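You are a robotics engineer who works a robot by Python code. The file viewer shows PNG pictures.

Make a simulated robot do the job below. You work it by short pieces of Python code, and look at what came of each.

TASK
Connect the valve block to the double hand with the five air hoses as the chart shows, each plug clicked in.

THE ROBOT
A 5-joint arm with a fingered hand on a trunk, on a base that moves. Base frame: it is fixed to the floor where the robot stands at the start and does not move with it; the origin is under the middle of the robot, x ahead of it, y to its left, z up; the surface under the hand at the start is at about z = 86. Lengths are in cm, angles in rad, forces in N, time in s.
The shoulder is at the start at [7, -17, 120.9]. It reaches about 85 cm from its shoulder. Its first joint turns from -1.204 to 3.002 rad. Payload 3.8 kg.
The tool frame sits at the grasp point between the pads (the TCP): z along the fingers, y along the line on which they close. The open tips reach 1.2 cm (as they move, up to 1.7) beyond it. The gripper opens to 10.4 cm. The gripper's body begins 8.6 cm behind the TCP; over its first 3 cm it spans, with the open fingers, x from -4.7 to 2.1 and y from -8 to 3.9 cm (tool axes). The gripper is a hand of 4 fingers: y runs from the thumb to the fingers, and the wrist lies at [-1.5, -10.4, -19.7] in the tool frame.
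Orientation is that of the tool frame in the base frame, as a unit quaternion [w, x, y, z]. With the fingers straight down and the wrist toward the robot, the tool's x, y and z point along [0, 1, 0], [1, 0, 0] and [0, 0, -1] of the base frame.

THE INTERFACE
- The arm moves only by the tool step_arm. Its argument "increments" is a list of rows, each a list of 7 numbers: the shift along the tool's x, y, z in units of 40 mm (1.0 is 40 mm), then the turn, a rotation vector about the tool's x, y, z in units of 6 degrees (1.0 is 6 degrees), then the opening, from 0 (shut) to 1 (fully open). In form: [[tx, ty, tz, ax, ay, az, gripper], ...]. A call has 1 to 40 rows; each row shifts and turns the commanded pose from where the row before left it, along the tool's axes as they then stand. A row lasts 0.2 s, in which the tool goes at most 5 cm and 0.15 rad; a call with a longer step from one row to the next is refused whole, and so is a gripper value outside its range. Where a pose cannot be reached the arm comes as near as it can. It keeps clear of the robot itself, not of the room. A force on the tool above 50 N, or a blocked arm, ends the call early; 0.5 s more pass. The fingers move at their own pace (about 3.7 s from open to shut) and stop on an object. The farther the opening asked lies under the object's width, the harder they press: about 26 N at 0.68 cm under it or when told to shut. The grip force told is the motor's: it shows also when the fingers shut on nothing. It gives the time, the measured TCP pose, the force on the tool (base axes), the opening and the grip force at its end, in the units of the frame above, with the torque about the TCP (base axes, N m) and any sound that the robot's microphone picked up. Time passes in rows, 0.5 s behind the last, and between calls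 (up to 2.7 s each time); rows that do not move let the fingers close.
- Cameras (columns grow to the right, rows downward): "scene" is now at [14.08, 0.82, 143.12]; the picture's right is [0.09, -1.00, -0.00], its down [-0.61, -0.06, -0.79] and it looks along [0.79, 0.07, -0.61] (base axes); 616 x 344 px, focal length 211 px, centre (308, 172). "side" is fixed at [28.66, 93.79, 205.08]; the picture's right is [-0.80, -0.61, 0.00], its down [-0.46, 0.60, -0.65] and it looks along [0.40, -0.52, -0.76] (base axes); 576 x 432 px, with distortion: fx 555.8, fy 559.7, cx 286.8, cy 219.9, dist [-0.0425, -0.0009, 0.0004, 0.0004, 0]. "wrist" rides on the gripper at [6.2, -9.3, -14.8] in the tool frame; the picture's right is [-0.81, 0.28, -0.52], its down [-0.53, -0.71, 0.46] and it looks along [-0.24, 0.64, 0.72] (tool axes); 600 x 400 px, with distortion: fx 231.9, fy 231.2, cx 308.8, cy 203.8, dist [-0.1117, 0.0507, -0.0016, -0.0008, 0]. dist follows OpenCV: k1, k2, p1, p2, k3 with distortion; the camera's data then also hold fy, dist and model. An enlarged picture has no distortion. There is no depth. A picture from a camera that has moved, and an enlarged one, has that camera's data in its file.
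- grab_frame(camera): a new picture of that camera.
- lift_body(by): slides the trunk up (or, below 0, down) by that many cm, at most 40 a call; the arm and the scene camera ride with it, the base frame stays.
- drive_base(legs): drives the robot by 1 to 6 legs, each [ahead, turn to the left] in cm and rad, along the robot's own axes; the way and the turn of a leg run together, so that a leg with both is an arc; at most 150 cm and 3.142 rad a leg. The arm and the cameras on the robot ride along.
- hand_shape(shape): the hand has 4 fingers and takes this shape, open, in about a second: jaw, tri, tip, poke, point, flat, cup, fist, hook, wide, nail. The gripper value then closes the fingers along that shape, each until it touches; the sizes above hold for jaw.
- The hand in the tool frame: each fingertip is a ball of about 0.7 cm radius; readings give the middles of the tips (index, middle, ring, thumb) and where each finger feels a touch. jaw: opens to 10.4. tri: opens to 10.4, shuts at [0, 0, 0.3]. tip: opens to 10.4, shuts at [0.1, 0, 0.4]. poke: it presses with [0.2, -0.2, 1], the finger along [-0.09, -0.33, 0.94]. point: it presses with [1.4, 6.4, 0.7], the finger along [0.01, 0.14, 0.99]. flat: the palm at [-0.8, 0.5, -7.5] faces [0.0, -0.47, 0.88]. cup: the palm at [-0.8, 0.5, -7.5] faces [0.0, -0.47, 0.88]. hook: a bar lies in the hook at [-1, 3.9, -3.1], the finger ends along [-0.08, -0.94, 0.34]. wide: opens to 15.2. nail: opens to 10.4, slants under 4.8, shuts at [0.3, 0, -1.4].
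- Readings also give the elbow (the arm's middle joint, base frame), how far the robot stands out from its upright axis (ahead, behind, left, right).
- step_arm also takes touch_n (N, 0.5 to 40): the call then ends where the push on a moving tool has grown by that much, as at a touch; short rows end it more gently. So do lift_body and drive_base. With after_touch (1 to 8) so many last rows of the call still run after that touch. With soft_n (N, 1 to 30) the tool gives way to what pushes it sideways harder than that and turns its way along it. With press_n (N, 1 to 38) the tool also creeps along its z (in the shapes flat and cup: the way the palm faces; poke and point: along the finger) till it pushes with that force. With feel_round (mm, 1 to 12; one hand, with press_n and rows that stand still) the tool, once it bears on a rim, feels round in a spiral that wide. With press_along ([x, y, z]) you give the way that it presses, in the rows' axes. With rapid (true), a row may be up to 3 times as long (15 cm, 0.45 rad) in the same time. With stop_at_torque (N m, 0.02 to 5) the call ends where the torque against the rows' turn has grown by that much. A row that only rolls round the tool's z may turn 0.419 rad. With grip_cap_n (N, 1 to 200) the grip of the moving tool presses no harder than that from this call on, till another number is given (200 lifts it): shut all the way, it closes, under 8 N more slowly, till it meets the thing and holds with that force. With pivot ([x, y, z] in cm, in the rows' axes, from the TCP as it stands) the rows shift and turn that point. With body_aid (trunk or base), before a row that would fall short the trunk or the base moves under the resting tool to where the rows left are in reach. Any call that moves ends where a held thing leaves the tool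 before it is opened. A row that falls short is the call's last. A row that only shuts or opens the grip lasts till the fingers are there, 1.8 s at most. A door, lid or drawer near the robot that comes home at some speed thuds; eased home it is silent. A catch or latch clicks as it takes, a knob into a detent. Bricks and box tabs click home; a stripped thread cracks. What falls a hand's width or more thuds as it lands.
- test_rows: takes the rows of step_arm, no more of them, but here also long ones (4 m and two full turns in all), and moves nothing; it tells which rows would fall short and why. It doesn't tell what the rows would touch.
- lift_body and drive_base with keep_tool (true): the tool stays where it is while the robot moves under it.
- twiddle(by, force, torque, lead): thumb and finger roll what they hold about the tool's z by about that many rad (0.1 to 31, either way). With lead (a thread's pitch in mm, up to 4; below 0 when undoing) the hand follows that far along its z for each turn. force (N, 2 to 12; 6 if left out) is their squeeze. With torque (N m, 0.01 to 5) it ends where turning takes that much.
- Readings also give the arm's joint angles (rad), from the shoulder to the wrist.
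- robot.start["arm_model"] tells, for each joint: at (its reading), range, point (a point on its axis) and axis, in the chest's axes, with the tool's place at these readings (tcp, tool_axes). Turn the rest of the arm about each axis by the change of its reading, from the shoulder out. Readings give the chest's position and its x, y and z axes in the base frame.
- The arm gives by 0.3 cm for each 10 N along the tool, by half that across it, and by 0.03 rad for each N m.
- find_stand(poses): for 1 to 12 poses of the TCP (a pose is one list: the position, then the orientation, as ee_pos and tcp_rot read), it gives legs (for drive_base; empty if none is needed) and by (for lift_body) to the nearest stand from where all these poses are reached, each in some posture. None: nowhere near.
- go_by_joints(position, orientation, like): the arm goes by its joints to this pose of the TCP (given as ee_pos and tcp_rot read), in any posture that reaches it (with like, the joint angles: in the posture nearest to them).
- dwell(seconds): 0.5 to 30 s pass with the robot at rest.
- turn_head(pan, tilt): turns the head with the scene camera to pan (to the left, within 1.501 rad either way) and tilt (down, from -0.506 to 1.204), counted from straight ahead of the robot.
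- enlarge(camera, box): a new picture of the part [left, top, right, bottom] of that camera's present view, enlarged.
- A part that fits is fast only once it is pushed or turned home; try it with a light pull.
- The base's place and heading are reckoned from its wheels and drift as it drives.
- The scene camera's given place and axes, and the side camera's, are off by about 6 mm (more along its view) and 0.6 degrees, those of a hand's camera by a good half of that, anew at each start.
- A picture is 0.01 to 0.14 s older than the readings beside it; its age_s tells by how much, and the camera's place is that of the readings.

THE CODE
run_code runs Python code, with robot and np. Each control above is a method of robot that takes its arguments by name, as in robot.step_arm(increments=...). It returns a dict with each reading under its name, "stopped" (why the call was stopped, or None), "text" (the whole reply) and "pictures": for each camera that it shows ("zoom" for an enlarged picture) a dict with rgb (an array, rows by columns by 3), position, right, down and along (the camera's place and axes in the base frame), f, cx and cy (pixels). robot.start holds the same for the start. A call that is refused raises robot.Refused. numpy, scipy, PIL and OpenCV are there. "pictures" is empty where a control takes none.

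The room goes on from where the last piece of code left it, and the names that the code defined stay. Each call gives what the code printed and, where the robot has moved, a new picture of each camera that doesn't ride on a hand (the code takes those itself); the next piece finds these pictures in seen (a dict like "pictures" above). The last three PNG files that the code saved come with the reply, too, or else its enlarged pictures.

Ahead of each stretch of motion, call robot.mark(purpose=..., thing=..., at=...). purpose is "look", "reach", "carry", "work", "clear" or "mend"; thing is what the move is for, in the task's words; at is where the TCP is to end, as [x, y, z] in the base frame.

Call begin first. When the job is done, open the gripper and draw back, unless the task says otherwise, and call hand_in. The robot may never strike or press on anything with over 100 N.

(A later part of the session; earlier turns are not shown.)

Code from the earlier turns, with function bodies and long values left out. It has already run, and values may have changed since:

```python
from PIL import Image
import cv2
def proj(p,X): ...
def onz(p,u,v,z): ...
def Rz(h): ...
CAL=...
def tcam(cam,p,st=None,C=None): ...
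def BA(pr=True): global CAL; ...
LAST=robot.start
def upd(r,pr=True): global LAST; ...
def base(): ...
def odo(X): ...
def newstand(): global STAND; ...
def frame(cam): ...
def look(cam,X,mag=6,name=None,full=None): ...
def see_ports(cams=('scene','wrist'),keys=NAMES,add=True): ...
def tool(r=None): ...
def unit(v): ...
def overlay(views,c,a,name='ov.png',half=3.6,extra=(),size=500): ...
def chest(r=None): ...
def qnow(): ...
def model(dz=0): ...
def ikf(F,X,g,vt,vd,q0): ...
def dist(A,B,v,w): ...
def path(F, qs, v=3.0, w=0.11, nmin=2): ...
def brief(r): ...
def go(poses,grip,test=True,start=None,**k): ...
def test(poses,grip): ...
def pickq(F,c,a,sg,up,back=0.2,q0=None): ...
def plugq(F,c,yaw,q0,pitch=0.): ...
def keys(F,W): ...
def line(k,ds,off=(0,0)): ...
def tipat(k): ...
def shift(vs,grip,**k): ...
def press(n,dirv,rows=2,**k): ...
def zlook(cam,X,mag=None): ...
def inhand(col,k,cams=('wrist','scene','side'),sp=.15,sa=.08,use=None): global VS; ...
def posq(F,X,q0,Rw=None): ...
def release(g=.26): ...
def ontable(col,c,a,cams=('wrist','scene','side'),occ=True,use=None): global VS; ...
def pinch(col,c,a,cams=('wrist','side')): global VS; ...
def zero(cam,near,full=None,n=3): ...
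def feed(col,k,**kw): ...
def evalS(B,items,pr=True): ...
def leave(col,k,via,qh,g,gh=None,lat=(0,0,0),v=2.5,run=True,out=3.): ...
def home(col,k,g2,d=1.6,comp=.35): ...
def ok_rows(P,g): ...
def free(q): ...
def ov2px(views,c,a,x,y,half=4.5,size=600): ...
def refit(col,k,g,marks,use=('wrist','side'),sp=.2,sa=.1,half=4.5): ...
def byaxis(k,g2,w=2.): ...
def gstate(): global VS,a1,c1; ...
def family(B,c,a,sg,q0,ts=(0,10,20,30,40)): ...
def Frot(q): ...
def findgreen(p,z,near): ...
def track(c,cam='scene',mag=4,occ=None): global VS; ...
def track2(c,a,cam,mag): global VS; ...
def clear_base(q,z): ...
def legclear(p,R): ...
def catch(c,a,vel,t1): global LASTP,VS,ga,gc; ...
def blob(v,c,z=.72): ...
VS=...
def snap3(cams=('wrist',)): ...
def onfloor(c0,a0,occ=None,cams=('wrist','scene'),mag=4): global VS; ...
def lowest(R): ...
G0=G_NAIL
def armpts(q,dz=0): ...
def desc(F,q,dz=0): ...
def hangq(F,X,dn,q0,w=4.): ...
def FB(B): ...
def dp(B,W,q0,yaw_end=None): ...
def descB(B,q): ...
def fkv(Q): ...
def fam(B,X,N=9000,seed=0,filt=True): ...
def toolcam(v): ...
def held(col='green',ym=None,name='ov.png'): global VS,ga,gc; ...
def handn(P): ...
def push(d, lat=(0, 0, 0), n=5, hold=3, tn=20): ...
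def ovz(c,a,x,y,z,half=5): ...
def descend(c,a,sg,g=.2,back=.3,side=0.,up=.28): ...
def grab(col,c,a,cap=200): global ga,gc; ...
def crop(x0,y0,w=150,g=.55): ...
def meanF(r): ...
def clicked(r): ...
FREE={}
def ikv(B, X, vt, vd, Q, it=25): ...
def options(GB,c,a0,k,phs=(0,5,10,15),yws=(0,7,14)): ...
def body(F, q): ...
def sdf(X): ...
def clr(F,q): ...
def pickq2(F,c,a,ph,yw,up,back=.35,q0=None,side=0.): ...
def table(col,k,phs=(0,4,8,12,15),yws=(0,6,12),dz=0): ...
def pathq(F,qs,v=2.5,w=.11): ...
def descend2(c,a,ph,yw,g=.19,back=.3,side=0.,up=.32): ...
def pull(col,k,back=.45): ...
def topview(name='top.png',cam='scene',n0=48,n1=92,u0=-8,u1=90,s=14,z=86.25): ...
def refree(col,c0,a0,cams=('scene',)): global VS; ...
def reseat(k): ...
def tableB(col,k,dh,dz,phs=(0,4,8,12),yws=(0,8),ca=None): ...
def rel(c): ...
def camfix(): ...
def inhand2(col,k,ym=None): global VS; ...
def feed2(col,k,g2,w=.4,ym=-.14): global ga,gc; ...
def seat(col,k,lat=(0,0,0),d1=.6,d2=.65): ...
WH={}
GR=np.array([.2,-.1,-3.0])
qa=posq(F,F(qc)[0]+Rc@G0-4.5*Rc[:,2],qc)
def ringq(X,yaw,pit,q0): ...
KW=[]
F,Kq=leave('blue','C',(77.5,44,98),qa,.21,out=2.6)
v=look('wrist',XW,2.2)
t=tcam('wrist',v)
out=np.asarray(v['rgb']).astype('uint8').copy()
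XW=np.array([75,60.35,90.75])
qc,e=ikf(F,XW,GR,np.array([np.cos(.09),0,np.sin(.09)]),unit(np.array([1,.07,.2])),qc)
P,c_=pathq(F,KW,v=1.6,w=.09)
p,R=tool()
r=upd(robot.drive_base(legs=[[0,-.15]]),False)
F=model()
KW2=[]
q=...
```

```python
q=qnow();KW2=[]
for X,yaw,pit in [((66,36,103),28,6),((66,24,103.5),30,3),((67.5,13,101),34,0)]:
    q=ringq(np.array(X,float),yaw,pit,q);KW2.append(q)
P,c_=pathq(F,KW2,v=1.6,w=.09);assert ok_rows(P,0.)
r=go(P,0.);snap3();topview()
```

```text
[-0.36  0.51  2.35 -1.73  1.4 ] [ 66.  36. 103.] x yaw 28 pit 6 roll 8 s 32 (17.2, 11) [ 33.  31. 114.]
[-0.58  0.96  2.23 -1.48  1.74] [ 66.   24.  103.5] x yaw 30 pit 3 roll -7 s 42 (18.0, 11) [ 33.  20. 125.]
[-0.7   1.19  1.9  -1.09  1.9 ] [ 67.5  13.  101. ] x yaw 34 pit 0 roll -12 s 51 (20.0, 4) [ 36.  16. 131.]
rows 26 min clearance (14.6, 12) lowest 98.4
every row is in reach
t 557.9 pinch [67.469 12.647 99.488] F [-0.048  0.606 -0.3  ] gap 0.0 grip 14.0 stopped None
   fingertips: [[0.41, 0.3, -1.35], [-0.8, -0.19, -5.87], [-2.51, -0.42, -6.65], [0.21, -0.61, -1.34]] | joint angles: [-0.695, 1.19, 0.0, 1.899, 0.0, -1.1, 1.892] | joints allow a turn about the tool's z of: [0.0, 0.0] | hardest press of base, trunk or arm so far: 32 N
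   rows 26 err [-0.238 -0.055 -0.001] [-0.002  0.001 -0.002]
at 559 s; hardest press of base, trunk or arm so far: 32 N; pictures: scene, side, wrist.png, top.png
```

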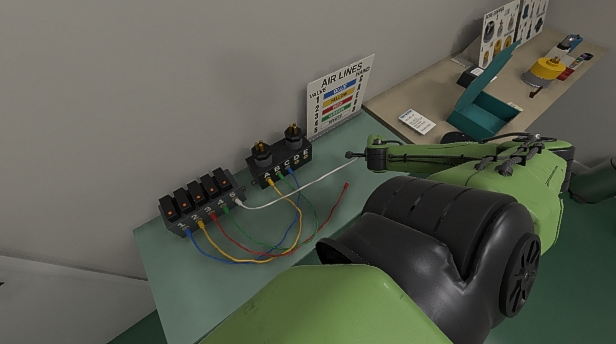

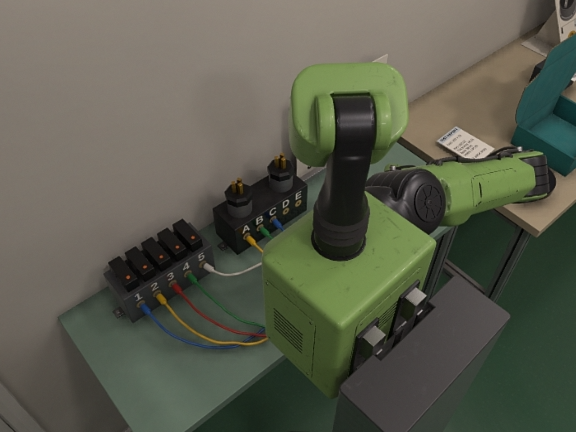

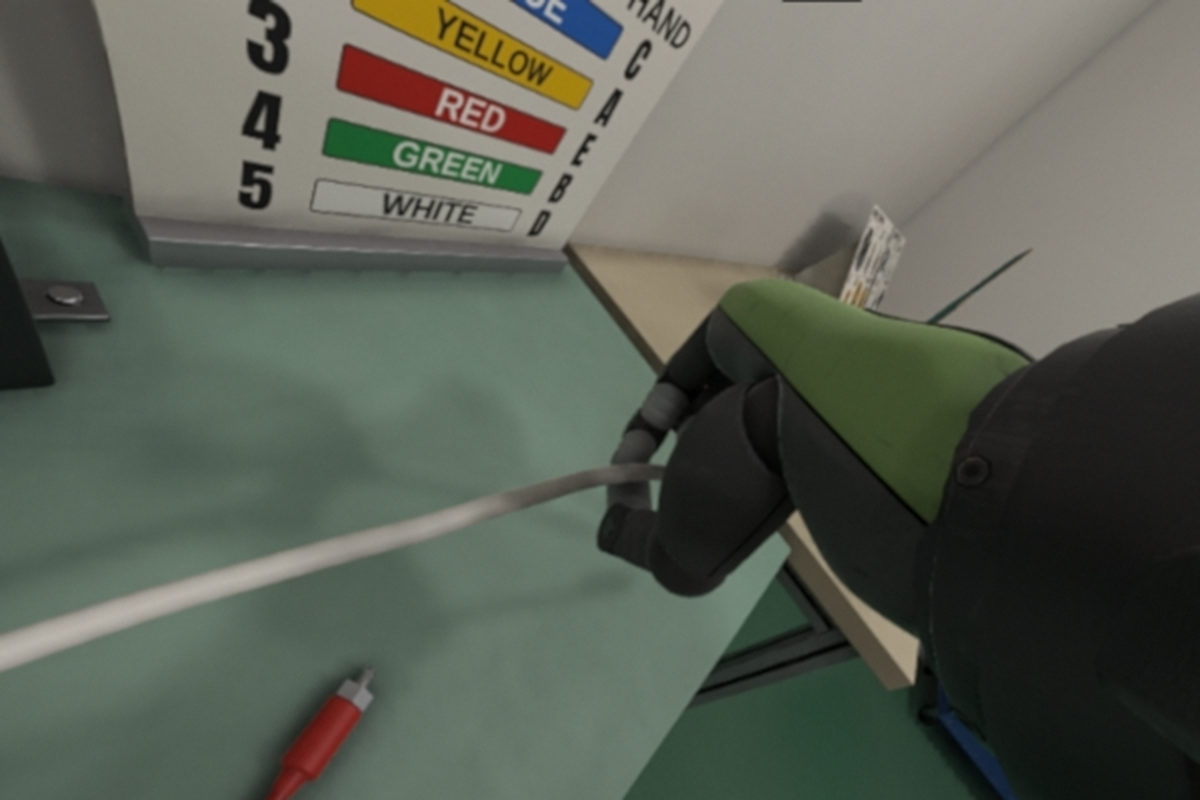

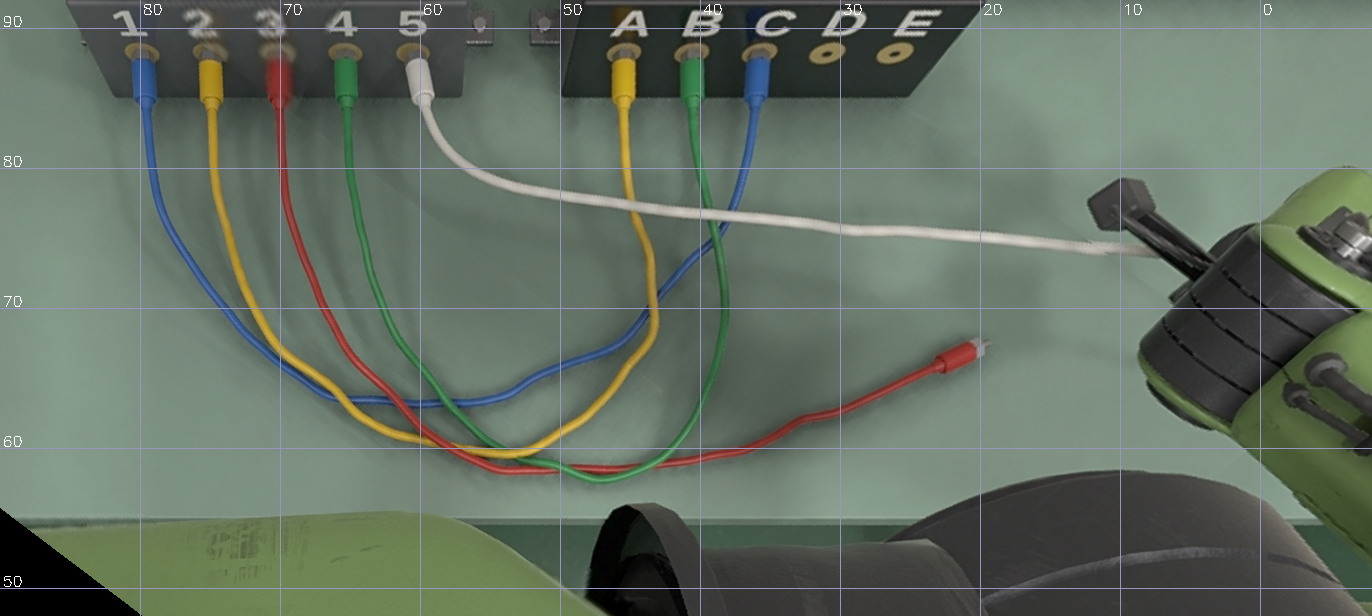

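```python
F=model();q=qnow();KW3=[]
for X,yaw,pit in [((71,11.5,99),44,-2),((70.5,13,94),50,0),((69.8,15,90.3),55,2)]:
    q=ringq(np.array(X,float),yaw,pit,q);KW3.append(q)
P,c_=pathq(F,KW3,v=1.4,w=.09);assert ok_rows(P,0.)
r=go(P,0.);snap3();topview(u0=-14,u1=80)
```

```text
[-0.52  1.06  1.72 -0.88  1.55] [71.  11.5 99. ] x yaw 44 pit -2 roll -12 s 51 (18.3, 4) [ 36.  18. 127.]
[-0.46  0.91  1.58 -0.69  1.36] [70.5 13.  94. ] x yaw 50 pit -0 roll -9 s 49 (16.8, 11) [ 35.  21. 123.]
[-0.43  0.81  1.49 -0.54  1.23] [69.8 15.  90.3] x yaw 55 pit 2 roll -8 s 47 (15.8, 12) [ 34.  23. 120.]
rows 13 min clearance (15.8, 12) lowest 88.0
every row is in reach
t 565.9 pinch [70.158 14.873 88.884] F [-0.049 -0.218  0.4  ] gap 0.0 grip 14.1 stopped None
   fingertips: [[0.41, 0.3, -1.35], [-0.8, -0.19, -5.87], [-2.51, -0.42, -6.65], [0.21, -0.61, -1.34]] | joint angles: [-0.435, 0.813, 0.0, 1.492, 0.0, -0.541, 1.237] | joints allow a turn about the tool's z of: [0.0, 0.0] | hardest press of base, trunk or arm so far: 32 N
   rows 13 err [ 0.112 -0.011  0.11 ] [ 0.001 -0.001 -0.002]
at 567 s; hardest press of base, trunk or arm so far: 32 N; pictures: scene, side, wrist.png, top.png
```

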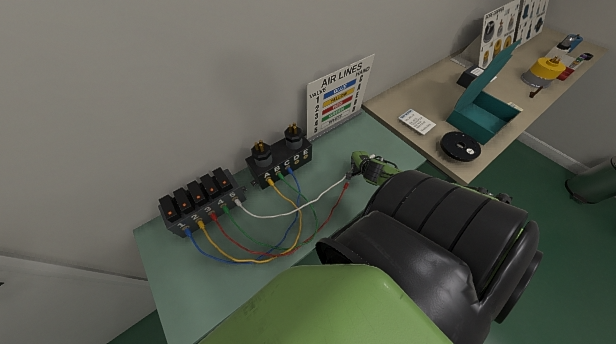

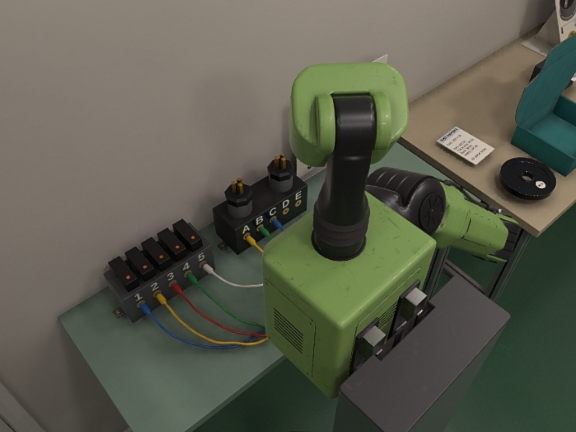

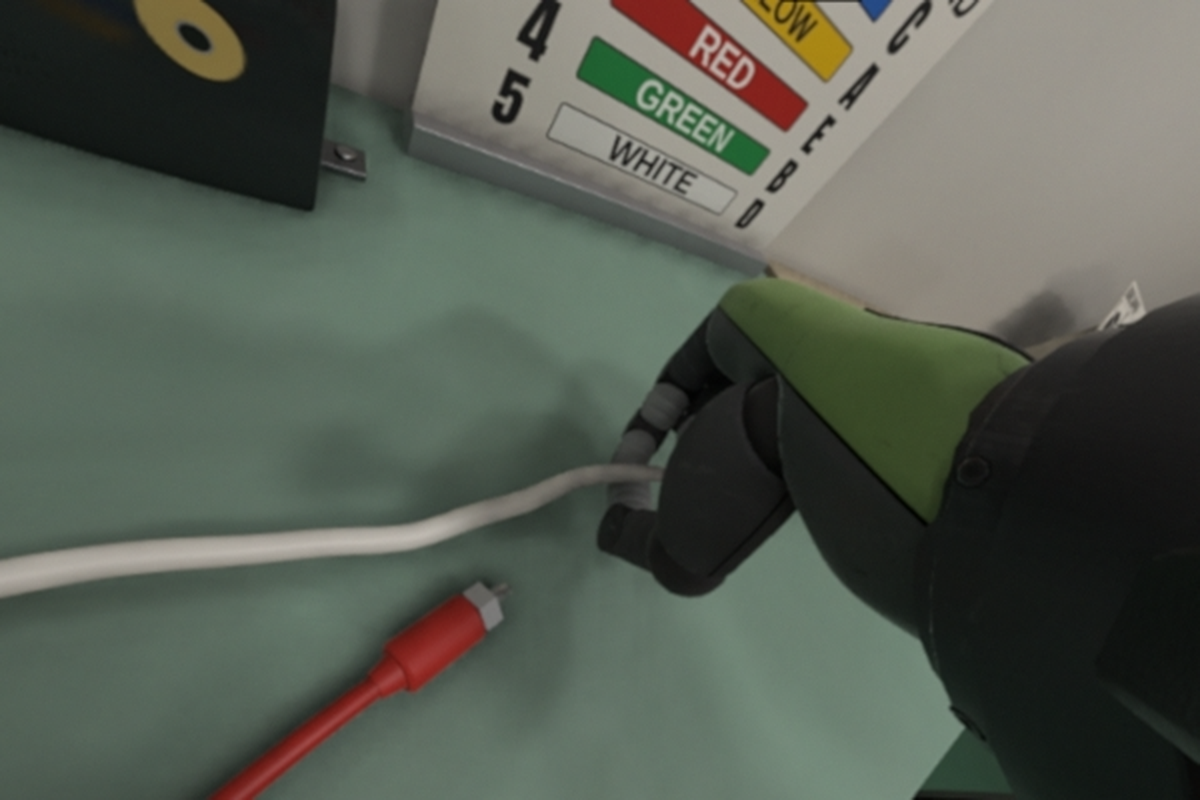

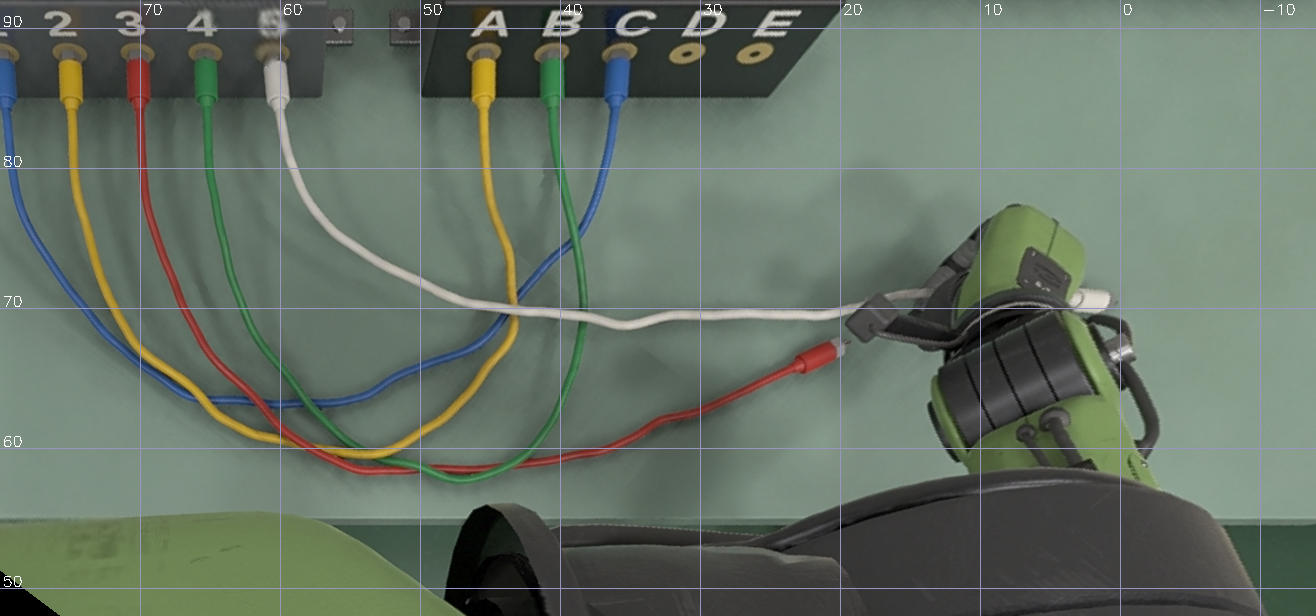

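```python
robot.mark(purpose='clear',thing='white air hose, back on the table',at=LAST['ee_pos'])
r=upd(robot.step_arm(increments=[[0,0,0,0,0,0,.26]],grip_cap_n=200),False);brief(r)
cW,aW=refree('white',(70.5,2.2,86.69),(-.05,-1,0));overlay(VS,cW,aW,half=7,size=600);snap3()
for dh,dz in ((0,-3.5),(0,-7),(0,-10),(-.05,-7),(.05,-7)): print(dh,dz);tableB('white','D',dh,dz,phs=(0,4,8),yws=(0,7,14))
```

```text
t 568.4 pinch [70.185 14.932 88.774] F [ 0.825  0.412 -0.4  ] gap 2.69 grip 0.1 stopped None
   mean force: [-0.1, 0.06, -0.27] | fingertips: [[0.23, 2.09, -1.36], [-0.91, -0.44, -4.68], [-2.45, -0.77, -5.57], [0.22, -2.18, -1.51]] | joint angles: [-0.431, 0.812, 0.0, 1.489, 0.0, -0.541, 1.236] | joints allow a turn about the tool's z of: [0.0, 0.0] | hardest press of base, trunk or arm so far: 32 N
white c [70.141  2.479 86.69 ] a [ 0.056 -0.998  0.   ] r,L 0.725 2.330 [('scene', 23, 0.029)]
0 -3.5
  4 14 [ 0.48  0.67  0.52 -1.42  2.57] lean 19 e3 0.00 | ins [ 0.1   0.37  1.66 -1.51  1.79] 0.00 roll 18 (1.3, 10)
  8 7 [ 0.43  0.66  0.59 -1.43  2.79] lean 26 e3 0.00 | ins [ 0.03  0.38  1.71 -1.39  1.9 ] 0.00 roll 19 (1.4, 10)
  8 14 [ 0.3   0.67  0.78 -1.42  2.78] lean 29 e3 0.00 | ins [ 0.01  0.39  1.72 -1.35  1.94] 0.00 roll 20 (1.4, 10)
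0 -7
  0 14 [ 0.47  0.7   0.64 -1.59  2.51] lean 17 e3 0.00 | ins [ 0.14  0.38  1.75 -1.66  1.75] 0.00 roll 16 (1.3, 10)
  4 0 [ 0.63  0.7   0.39 -1.53  2.7 ] lean 19 e3 0.00 | ins [ 0.11  0.39  1.76 -1.62  1.78] 0.00 roll 17 (1.4, 10)
  4 7 [ 0.41  0.69  0.73 -1.6   2.75] lean 26 e3 0.00 | ins [ 0.05  0.4   1.81 -1.52  1.88] 0.00 roll 17 (1.4, 10)
  4 14 [ 0.29  0.7   0.89 -1.59  2.73] lean 28 e3 0.00 | ins [ 0.03  0.41  1.82 -1.48  1.92] 0.00 roll 18 (1.4, 10)
  8 0 [ 0.42  0.69  0.72 -1.59  2.92] lean 30 e3 0.00 | ins [ 0.01  0.41  1.83 -1.44  1.96] 0.00 roll 19 (1.4, 10)
  8 7 [ 0.31  0.69  0.87 -1.58  2.89] lean 32 e3 0.00 | ins [-0.01  0.42  1.84 -1.41  1.99] 0.00 roll 19 (1.4, 10)
  8 14 [ 0.21  0.71  1.   -1.55  2.86] lean 34 e3 0.00 | ins [-0.02  0.42  1.84 -1.38  2.02] 0.00 roll 20 (1.5, 10)
0 -10
  0 7 [ 0.45  0.72  0.75 -1.73  2.65] lean 22 e3 0.00 | ins [ 0.11  0.41  1.86 -1.68  1.81] 0.00 roll 16 (1.4, 10)
  0 14 [ 0.32  0.73  0.93 -1.72  2.63] lean 25 e3 0.00 | ins [ 0.08  0.42  1.88 -1.63  1.86] 0.00 roll 16 (1.4, 10)
  4 0 [ 0.44  0.71  0.77 -1.72  2.84] lean 28 e3 0.00 | ins [ 0.05  0.43  1.9  -1.58  1.91] 0.00 roll 17 (1.4, 10)
  4 7 [ 0.33  0.72  0.93 -1.71  2.81] lean 30 e3 0.00 | ins [ 0.03  0.43  1.91 -1.54  1.95] 0.00 roll 17 (1.4, 10)
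  4 14 [ 0.22  0.74  1.06 -1.68  2.79] lean 32 e3 0.00 | ins [ 0.01  0.44  1.92 -1.51  1.98] 0.00 roll 18 (1.4, 10)
  8 0 [ 0.35  0.71  0.9  -1.71  2.97] lean 34 e3 0.00 | ins [-0.01  0.44  1.92 -1.47  2.02] 0.00 roll 18 (1.5, 10)
  8 7 [ 0.25  0.73  1.03 -1.68  2.94] lean 36 e3 0.00 | ins [-0.02  0.45  1.93 -1.44  2.05] 0.00 roll 19 (1.5, 10)
  8 14 [ 0.15  0.74  1.14 -1.64  2.91] lean 37 e3 0.00 | ins [-0.04  0.45  1.93 -1.42  2.08] 0.00 roll 20 (1.5, 10)
-0.05 -7
  4 14 [ 0.43  0.67  0.77 -1.59  2.56] lean 20 e3 0.00 | ins [ 0.15  0.34  1.74 -1.61  1.74] 0.00 roll 19 (1.4, 10)
  8 0 [ 0.53  0.66  0.62 -1.58  2.79] lean 24 e3 0.00 | ins [ 0.11  0.34  1.77 -1.55  1.8 ] 0.00 roll 19 (1.4, 10)
  8 7 [ 0.41  0.66  0.8  -1.59  2.76] lean 26 e3 0.00 | ins [ 0.09  0.35  1.78 -1.51  1.83] 0.00 roll 20 (1.4, 10)
  8 14 [ 0.31  0.67  0.94 -1.57  2.73] lean 28 e3 0.00 | ins [ 0.07  0.35  1.79 -1.48  1.86] 0.00 roll 20 (1.4, 10)
0.05 -7
  0 7 [ 0.44  0.72  0.61 -1.59  2.71] lean 24 e3 0.00 | ins [ 0.02  0.46  1.82 -1.55  1.92] 0.00 roll 15 (1.4, 10)
  0 14 [ 0.28  0.73  0.83 -1.6   2.72] lean 28 e3 0.00 | ins [-0.01  0.46  1.84 -1.49  1.98] 0.00 roll 16 (1.4, 10)
  4 0 [ 0.44  0.71  0.61 -1.59  2.89] lean 30 e3 0.00 | ins [-0.03  0.47  1.85 -1.46  2.02] 0.00 roll 16 (1.4, 10)
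  4 7 [ 0.3   0.72  0.81 -1.6   2.88] lean 32 e3 0.00 | ins [-0.06  0.48  1.86 -1.41  2.07] 0.00 roll 17 (1.4, 10)
  4 14 [ 0.19  0.73  0.95 -1.57  2.86] lean 34 e3 0.00 | ins [-0.07  0.48  1.86 -1.38  2.1 ] 0.00 roll 18 (1.5, 10)
  8 7 [ 0.22  0.72  0.91 -1.57  3.  ] lean 37 e3 0.42 | ins [-0.1   0.49  1.87 -1.32  2.16] 0.00 roll 20 (1.5, 10)
  8 14 [ 0.12  0.74  1.03 -1.53  2.98] lean 39 e3 0.24 | ins [-0.12  0.5   1.87 -1.29  2.19] 0.00 roll 20 (1.5, 10)
at 568 s; hardest press of base, trunk or arm so far: 32 N; pictures: scene, side, ov.png, wrist.png
```

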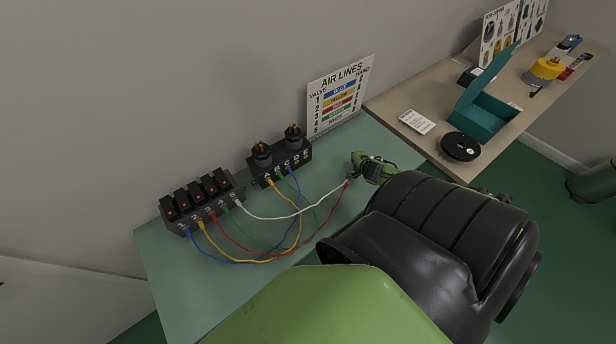

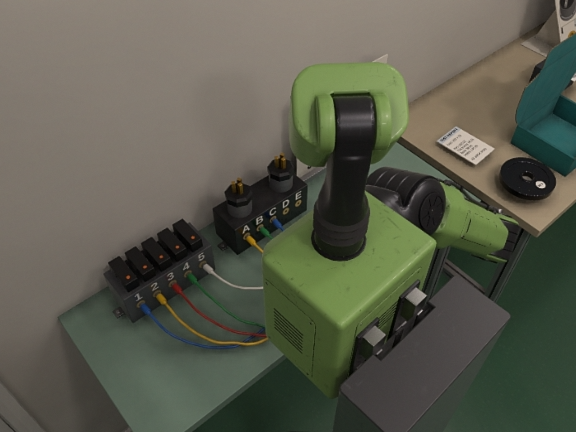

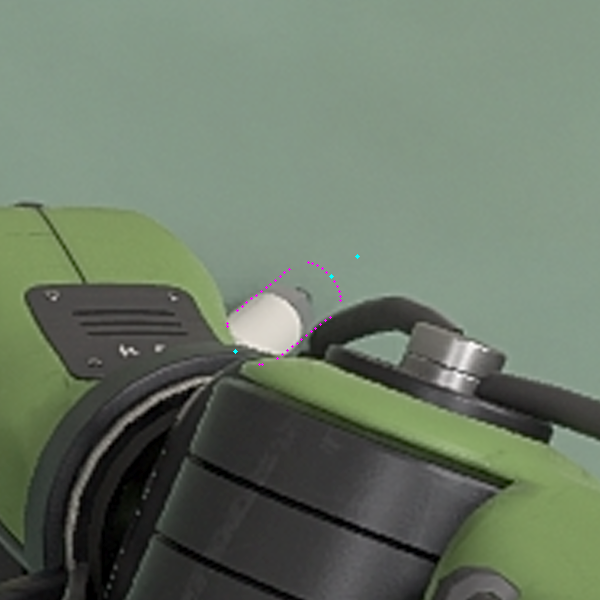

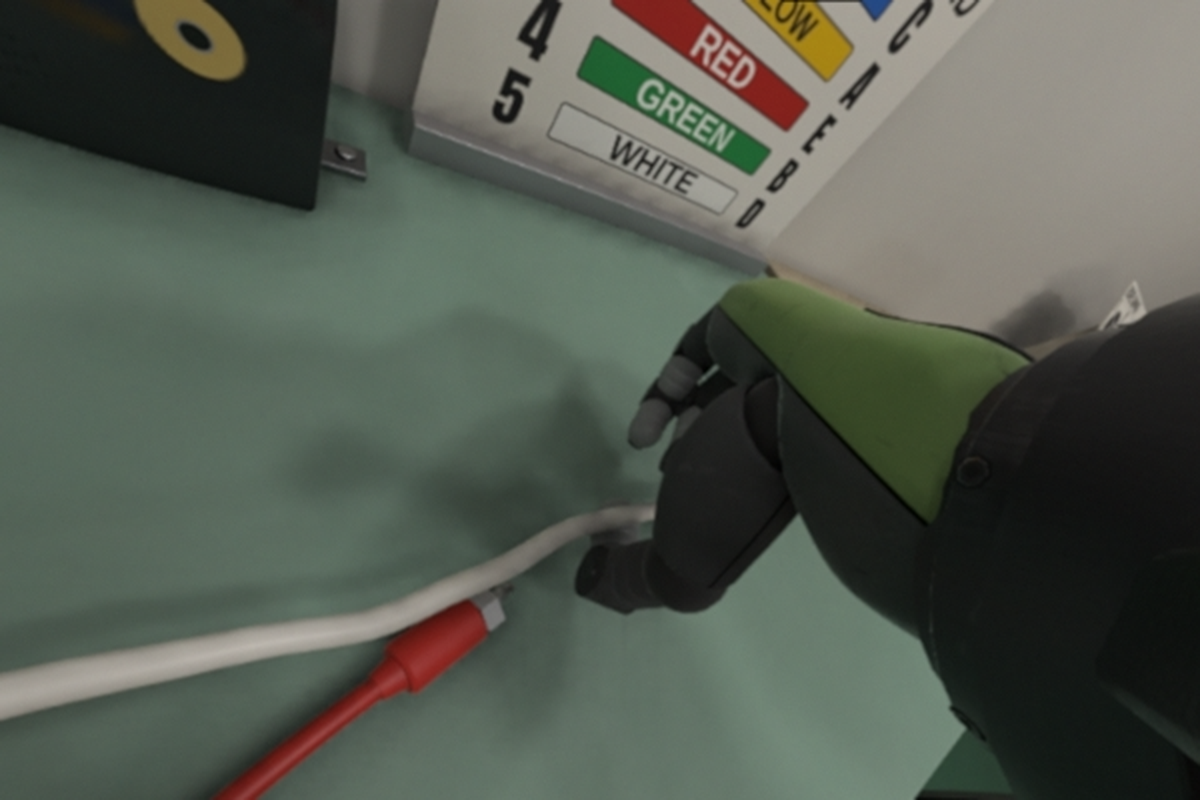

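```python
F=model();p,R=tool();X=p+R@G0;yv=unit(R[:,1]*[1,1,0]);q=qnow();P=[]
for w in np.linspace(.15,1,7): q=posq(F,X+w*(2.2*yv+[0,0,.4]),q,R);P.append(F(q))
r=go(P,np.linspace(.31,.64,7));snap3();topview(u0=-14,u1=80)
```

```text
t 570.4 pinch [71.814 13.703 89.156] F [-0.388 -0.509 -0.6  ] gap 6.55 grip 0.0 stopped None
   fingertips: [[-0.01, 4.1, -0.03], [-0.91, -0.44, -4.68], [-2.45, -0.77, -5.57], [0.02, -3.96, -0.13]] | joint angles: [-0.377, 0.806, 0.0, 1.433, 0.0, -0.511, 1.206] | joints allow a turn about the tool's z of: [0.0, 0.0] | hardest press of base, trunk or arm so far: 32 N
   rows 7 err [-0.146  0.061 -0.018] [ 0.004 -0.004  0.008]
at 570 s; hardest press of base, trunk or arm so far: 32 N; pictures: scene, side, wrist.png, top.png
```

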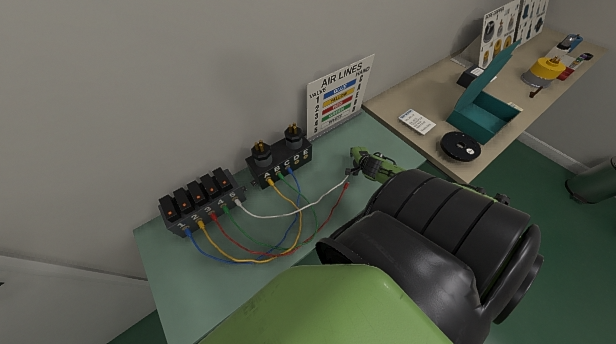

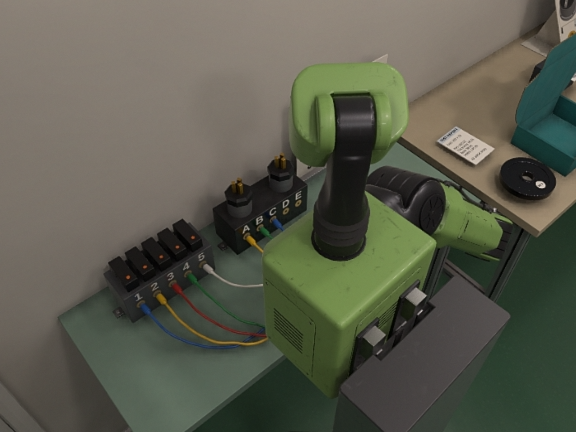

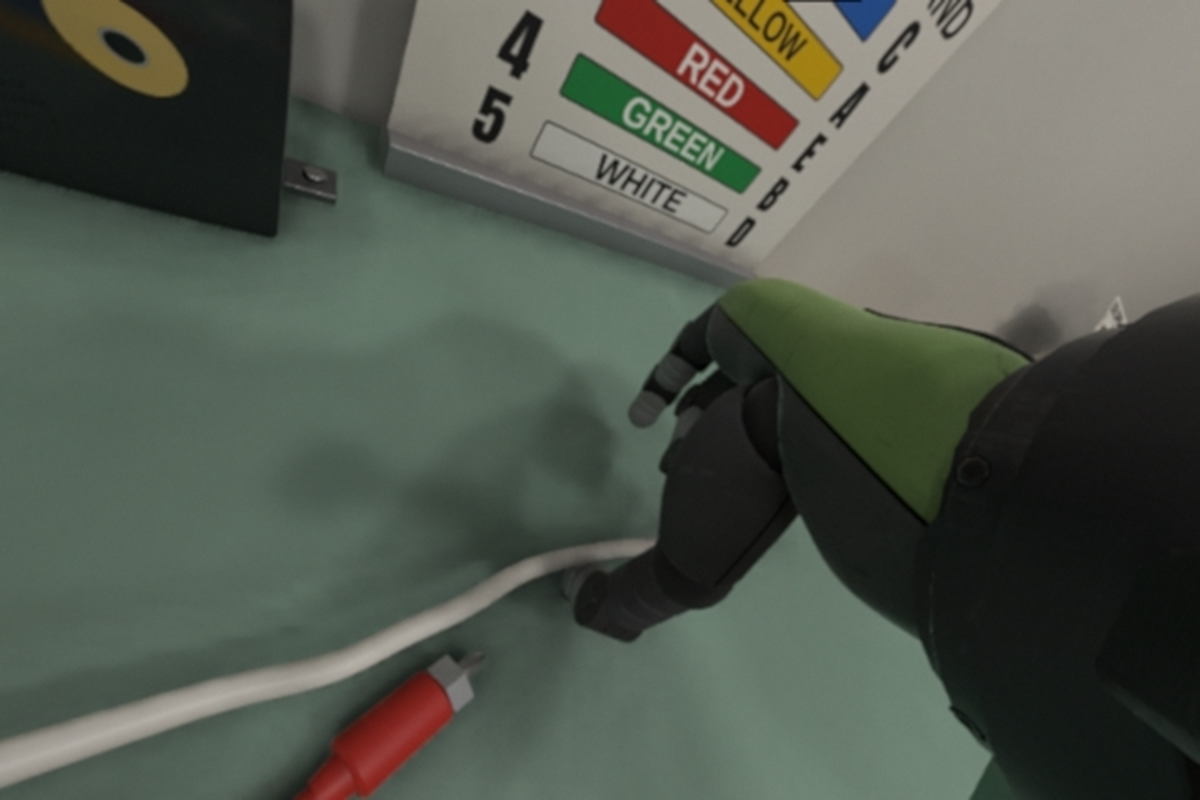

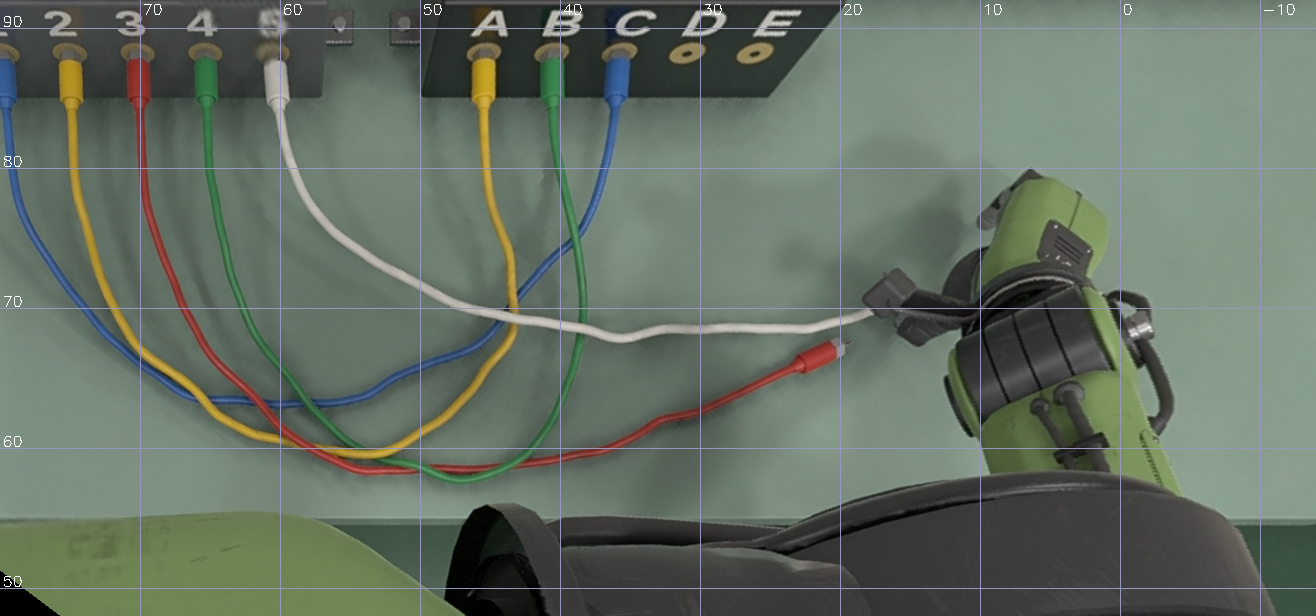

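```python
F=model();p,R=tool();X=p+R@G0
q1=posq(F,X-1.2*yv+[0,0,1.0],qnow(),R);q2=posq(F,X-1.5*yv+[0,-1,6],q1+[.05,0,0,-.2,.25],None)
P,c_=pathq(F,[q1,q2],v=1.5,w=.1);assert ok_rows(P,.64)
r=go(P,.64);snap3();topview(u0=-14,u1=80)
```

```text
rows 7 min clearance (15.1, 12) lowest 88.5
every row is in reach
t 572.3 pinch [70.783 13.581 95.218] F [0.825 0.412 0.3  ] gap 6.6 grip 0.1 stopped None
   fingertips: [[-0.01, 4.1, -0.03], [-0.91, -0.44, -4.68], [-2.45, -0.77, -5.57], [-0.05, -4.11, -0.12]] | joint angles: [-0.501, 0.967, 0.0, 1.712, 0.0, -0.883, 1.662] | joints allow a turn about the tool's z of: [0.175, -0.175] | hardest press of base, trunk or arm so far: 32 N
   rows 7 err [ 0.184 -0.003  0.064] [-0.003  0.002  0.   ]
at 572 s; hardest press of base, trunk or arm so far: 32 N; pictures: scene, side, wrist.png, top.png
```

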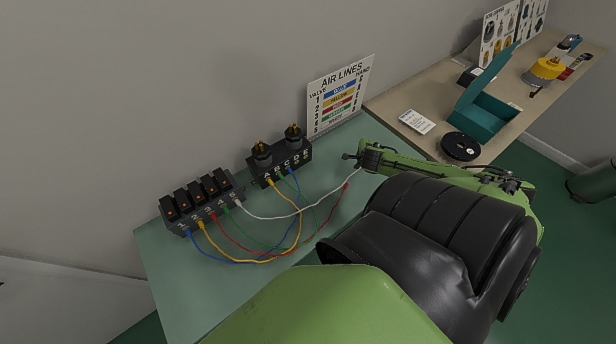

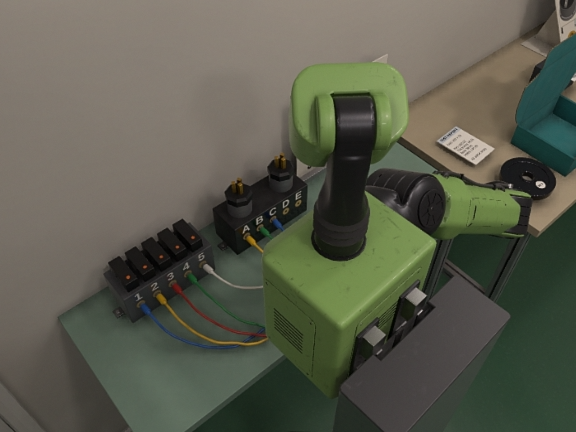

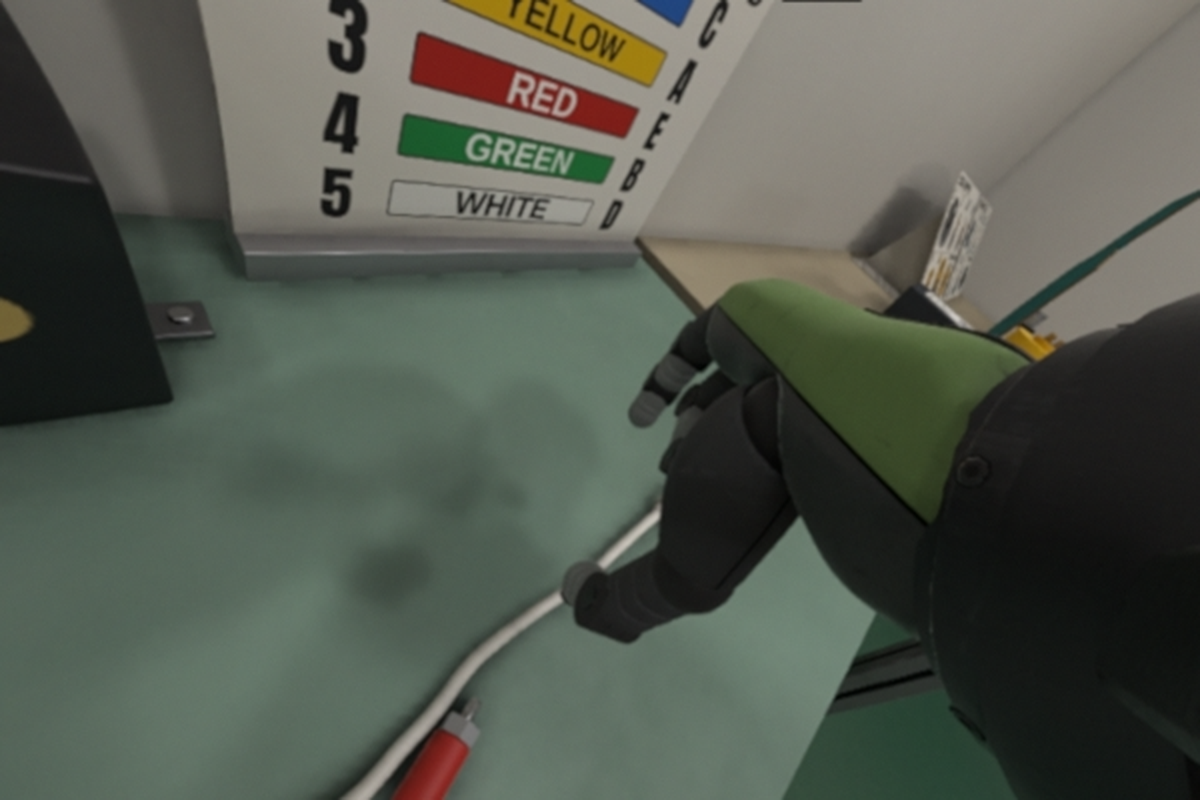

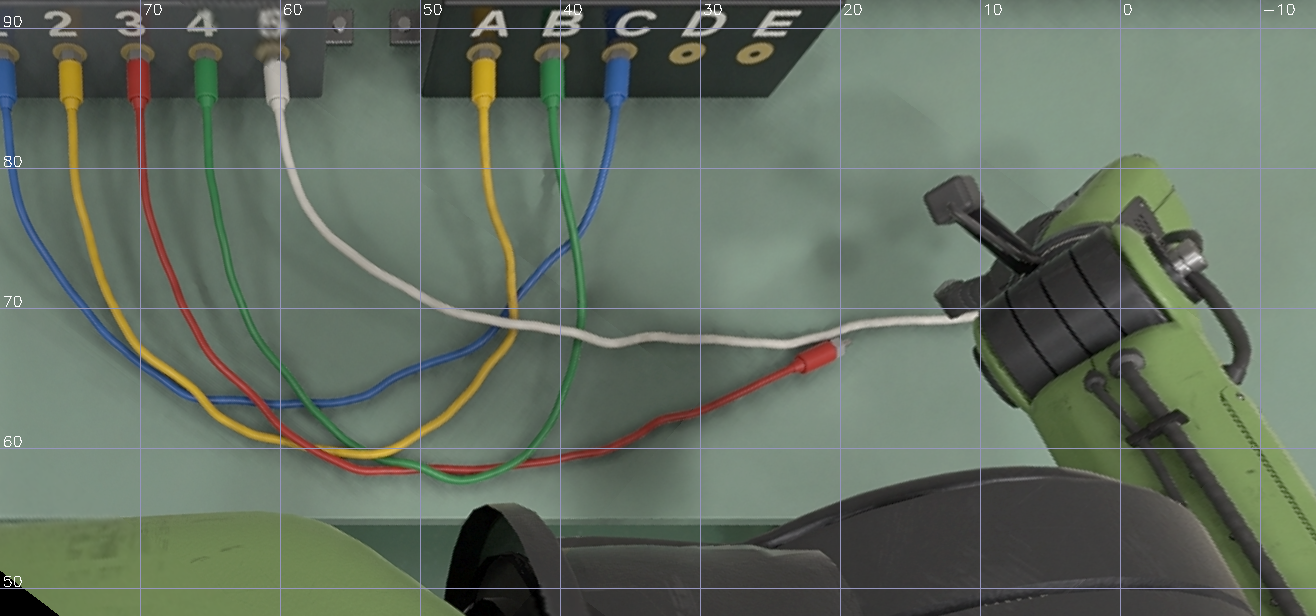

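```python
cW,aW=np.array([70.3,2.7,86.69]),unit(np.array([.08,-1,0]))
qh,e=pickq2(model(-6),cW,aW,2,8,3.,.3);F=model();print(qh,e,F(qh)[0])
qm=posq(F,np.array([71,8,97.]),(qh+qnow())/2)
P,c_=pathq(F,[qm,qh],v=2.5,w=.13);assert c_>3 and ok_rows(P,.2)
robot.mark(purpose='reach',thing='white air hose, free plug',at=odo(cW))
r=go(P,np.interp(np.arange(len(P)),[0,len(P)-4],[.6,.2]))
cW,aW=ontable('white',cW,aW,cams=('wrist',));snap3()
```

```text
[ 0.382  0.706  0.827 -1.682  2.697] 2.5652789518760535e-14 [70.368  2.58  94.29 ]
rows 18 min clearance (12.6, 0) lowest 94.6
every row is in reach
t 576.3 pinch [70.042  2.99  95.462] F [ 0.461 -0.194 -0.7  ] gap 2.06 grip 0.0 stopped None
   fingertips: [[0.23, 1.76, -1.36], [-0.91, -0.44, -4.68], [-2.45, -0.77, -5.57], [0.21, -1.98, -1.51]] | joint angles: [0.384, 0.703, 0.0, 0.82, 0.0, -1.679, 2.698] | joints allow a turn about the tool's z of: [0.0, 0.0] | hardest press of base, trunk or arm so far: 32 N
   rows 18 err [-0.24  -0.004 -0.23 ] [ 0.004  0.003 -0.004]
  zero wrist [0. 0. 0.]
white c [71.561  2.332 86.689] a [-0.979  0.204  0.   ] r,L 0.725 2.330 [('wrist', 3, 0.003)]
at 576 s; hardest press of base, trunk or arm so far: 32 N; pictures: scene, side, ov.png, wrist.png
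```

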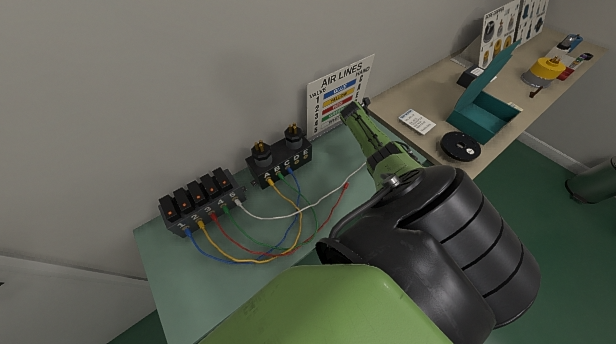

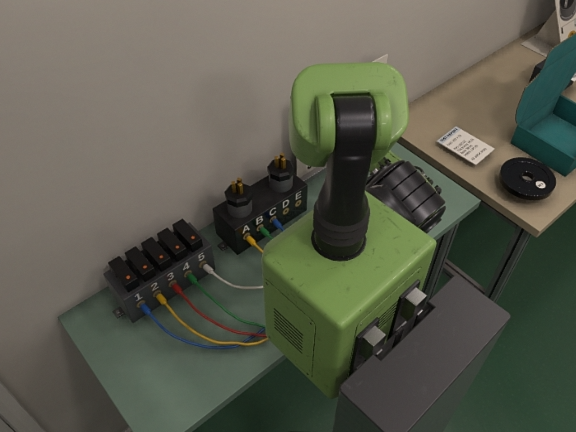

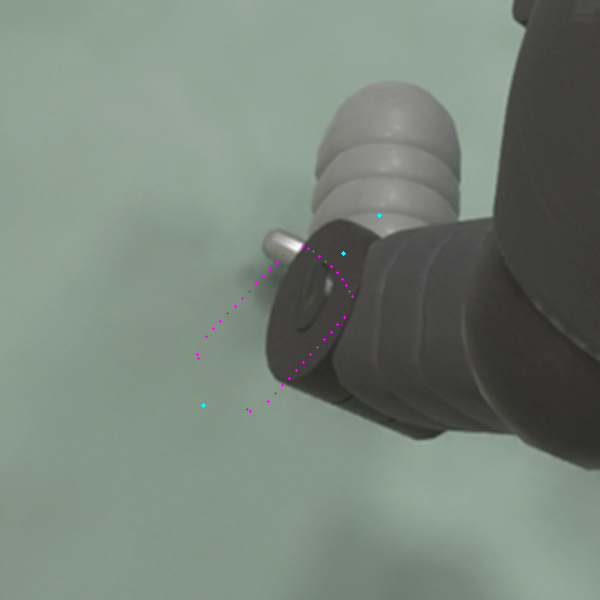

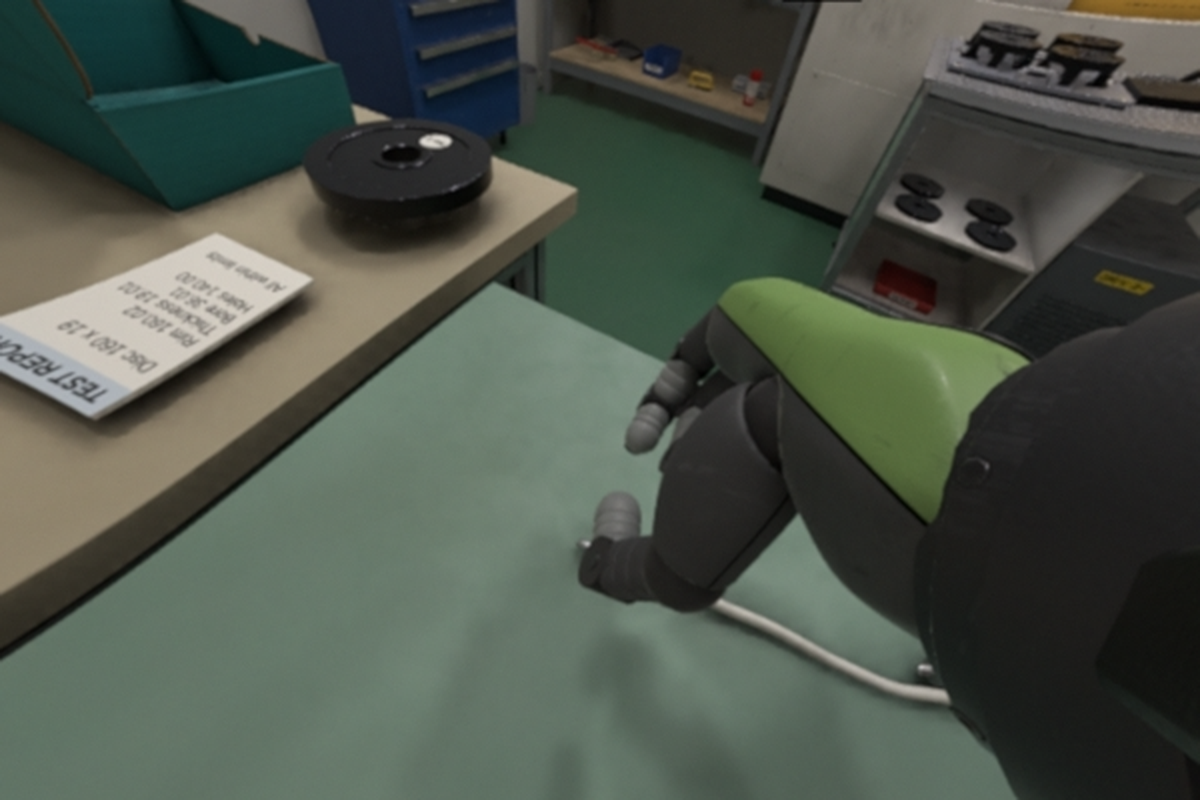

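```python
t1=ovz(cW,aW,277,243,86.69);t2=ovz(cW,aW,298,254,86.69);hh=onz(tcam('wrist',frame('wrist')),720/2,605/2,86.3);print(t1,t2,unit(t1-t2),hh,unit((t1-hh)*[1,1,0]))
aW=unit(unit(t1-t2)+unit((t1-hh)*[1,1,0]));cW=t1-aW*2.55;print(cW,aW);FREE['white']=(cW,aW)
r=upd(robot.lift_body(by=-6),False);brief(r)
cW,aW=ontable('white',cW,aW,cams=('wrist',))
```

```text
[70.334  1.607 86.69 ] [70.311  2.017 86.69 ] [ 0.056 -0.998  0.   ] [69.376  9.483 86.3  ] [ 0.121 -0.993  0.   ]
[70.109  4.148 86.69 ] [ 0.088 -0.996  0.   ]
t 577.6 pinch [70.183  2.963 89.662] F [ 0.121 -0.485  0.1  ] gap 2.06 grip 0.0 stopped None
   fingertips: [[0.23, 1.76, -1.36], [-0.91, -0.44, -4.68], [-2.45, -0.77, -5.57], [0.21, -1.98, -1.51]] | joint angles: [0.382, 0.705, 0.0, 0.827, 0.0, -1.684, 2.697] | hardest press of base, trunk or arm so far: 32 N
  zero wrist [0. 0. 0.]
white c [70.109  4.148 86.689] a [ 0.088 -0.996  0.   ] r,L 0.725 2.330 [('wrist', 0, None)]
at 578 s; hardest press of base, trunk or arm so far: 32 N; pictures: scene, side, ov.png
```

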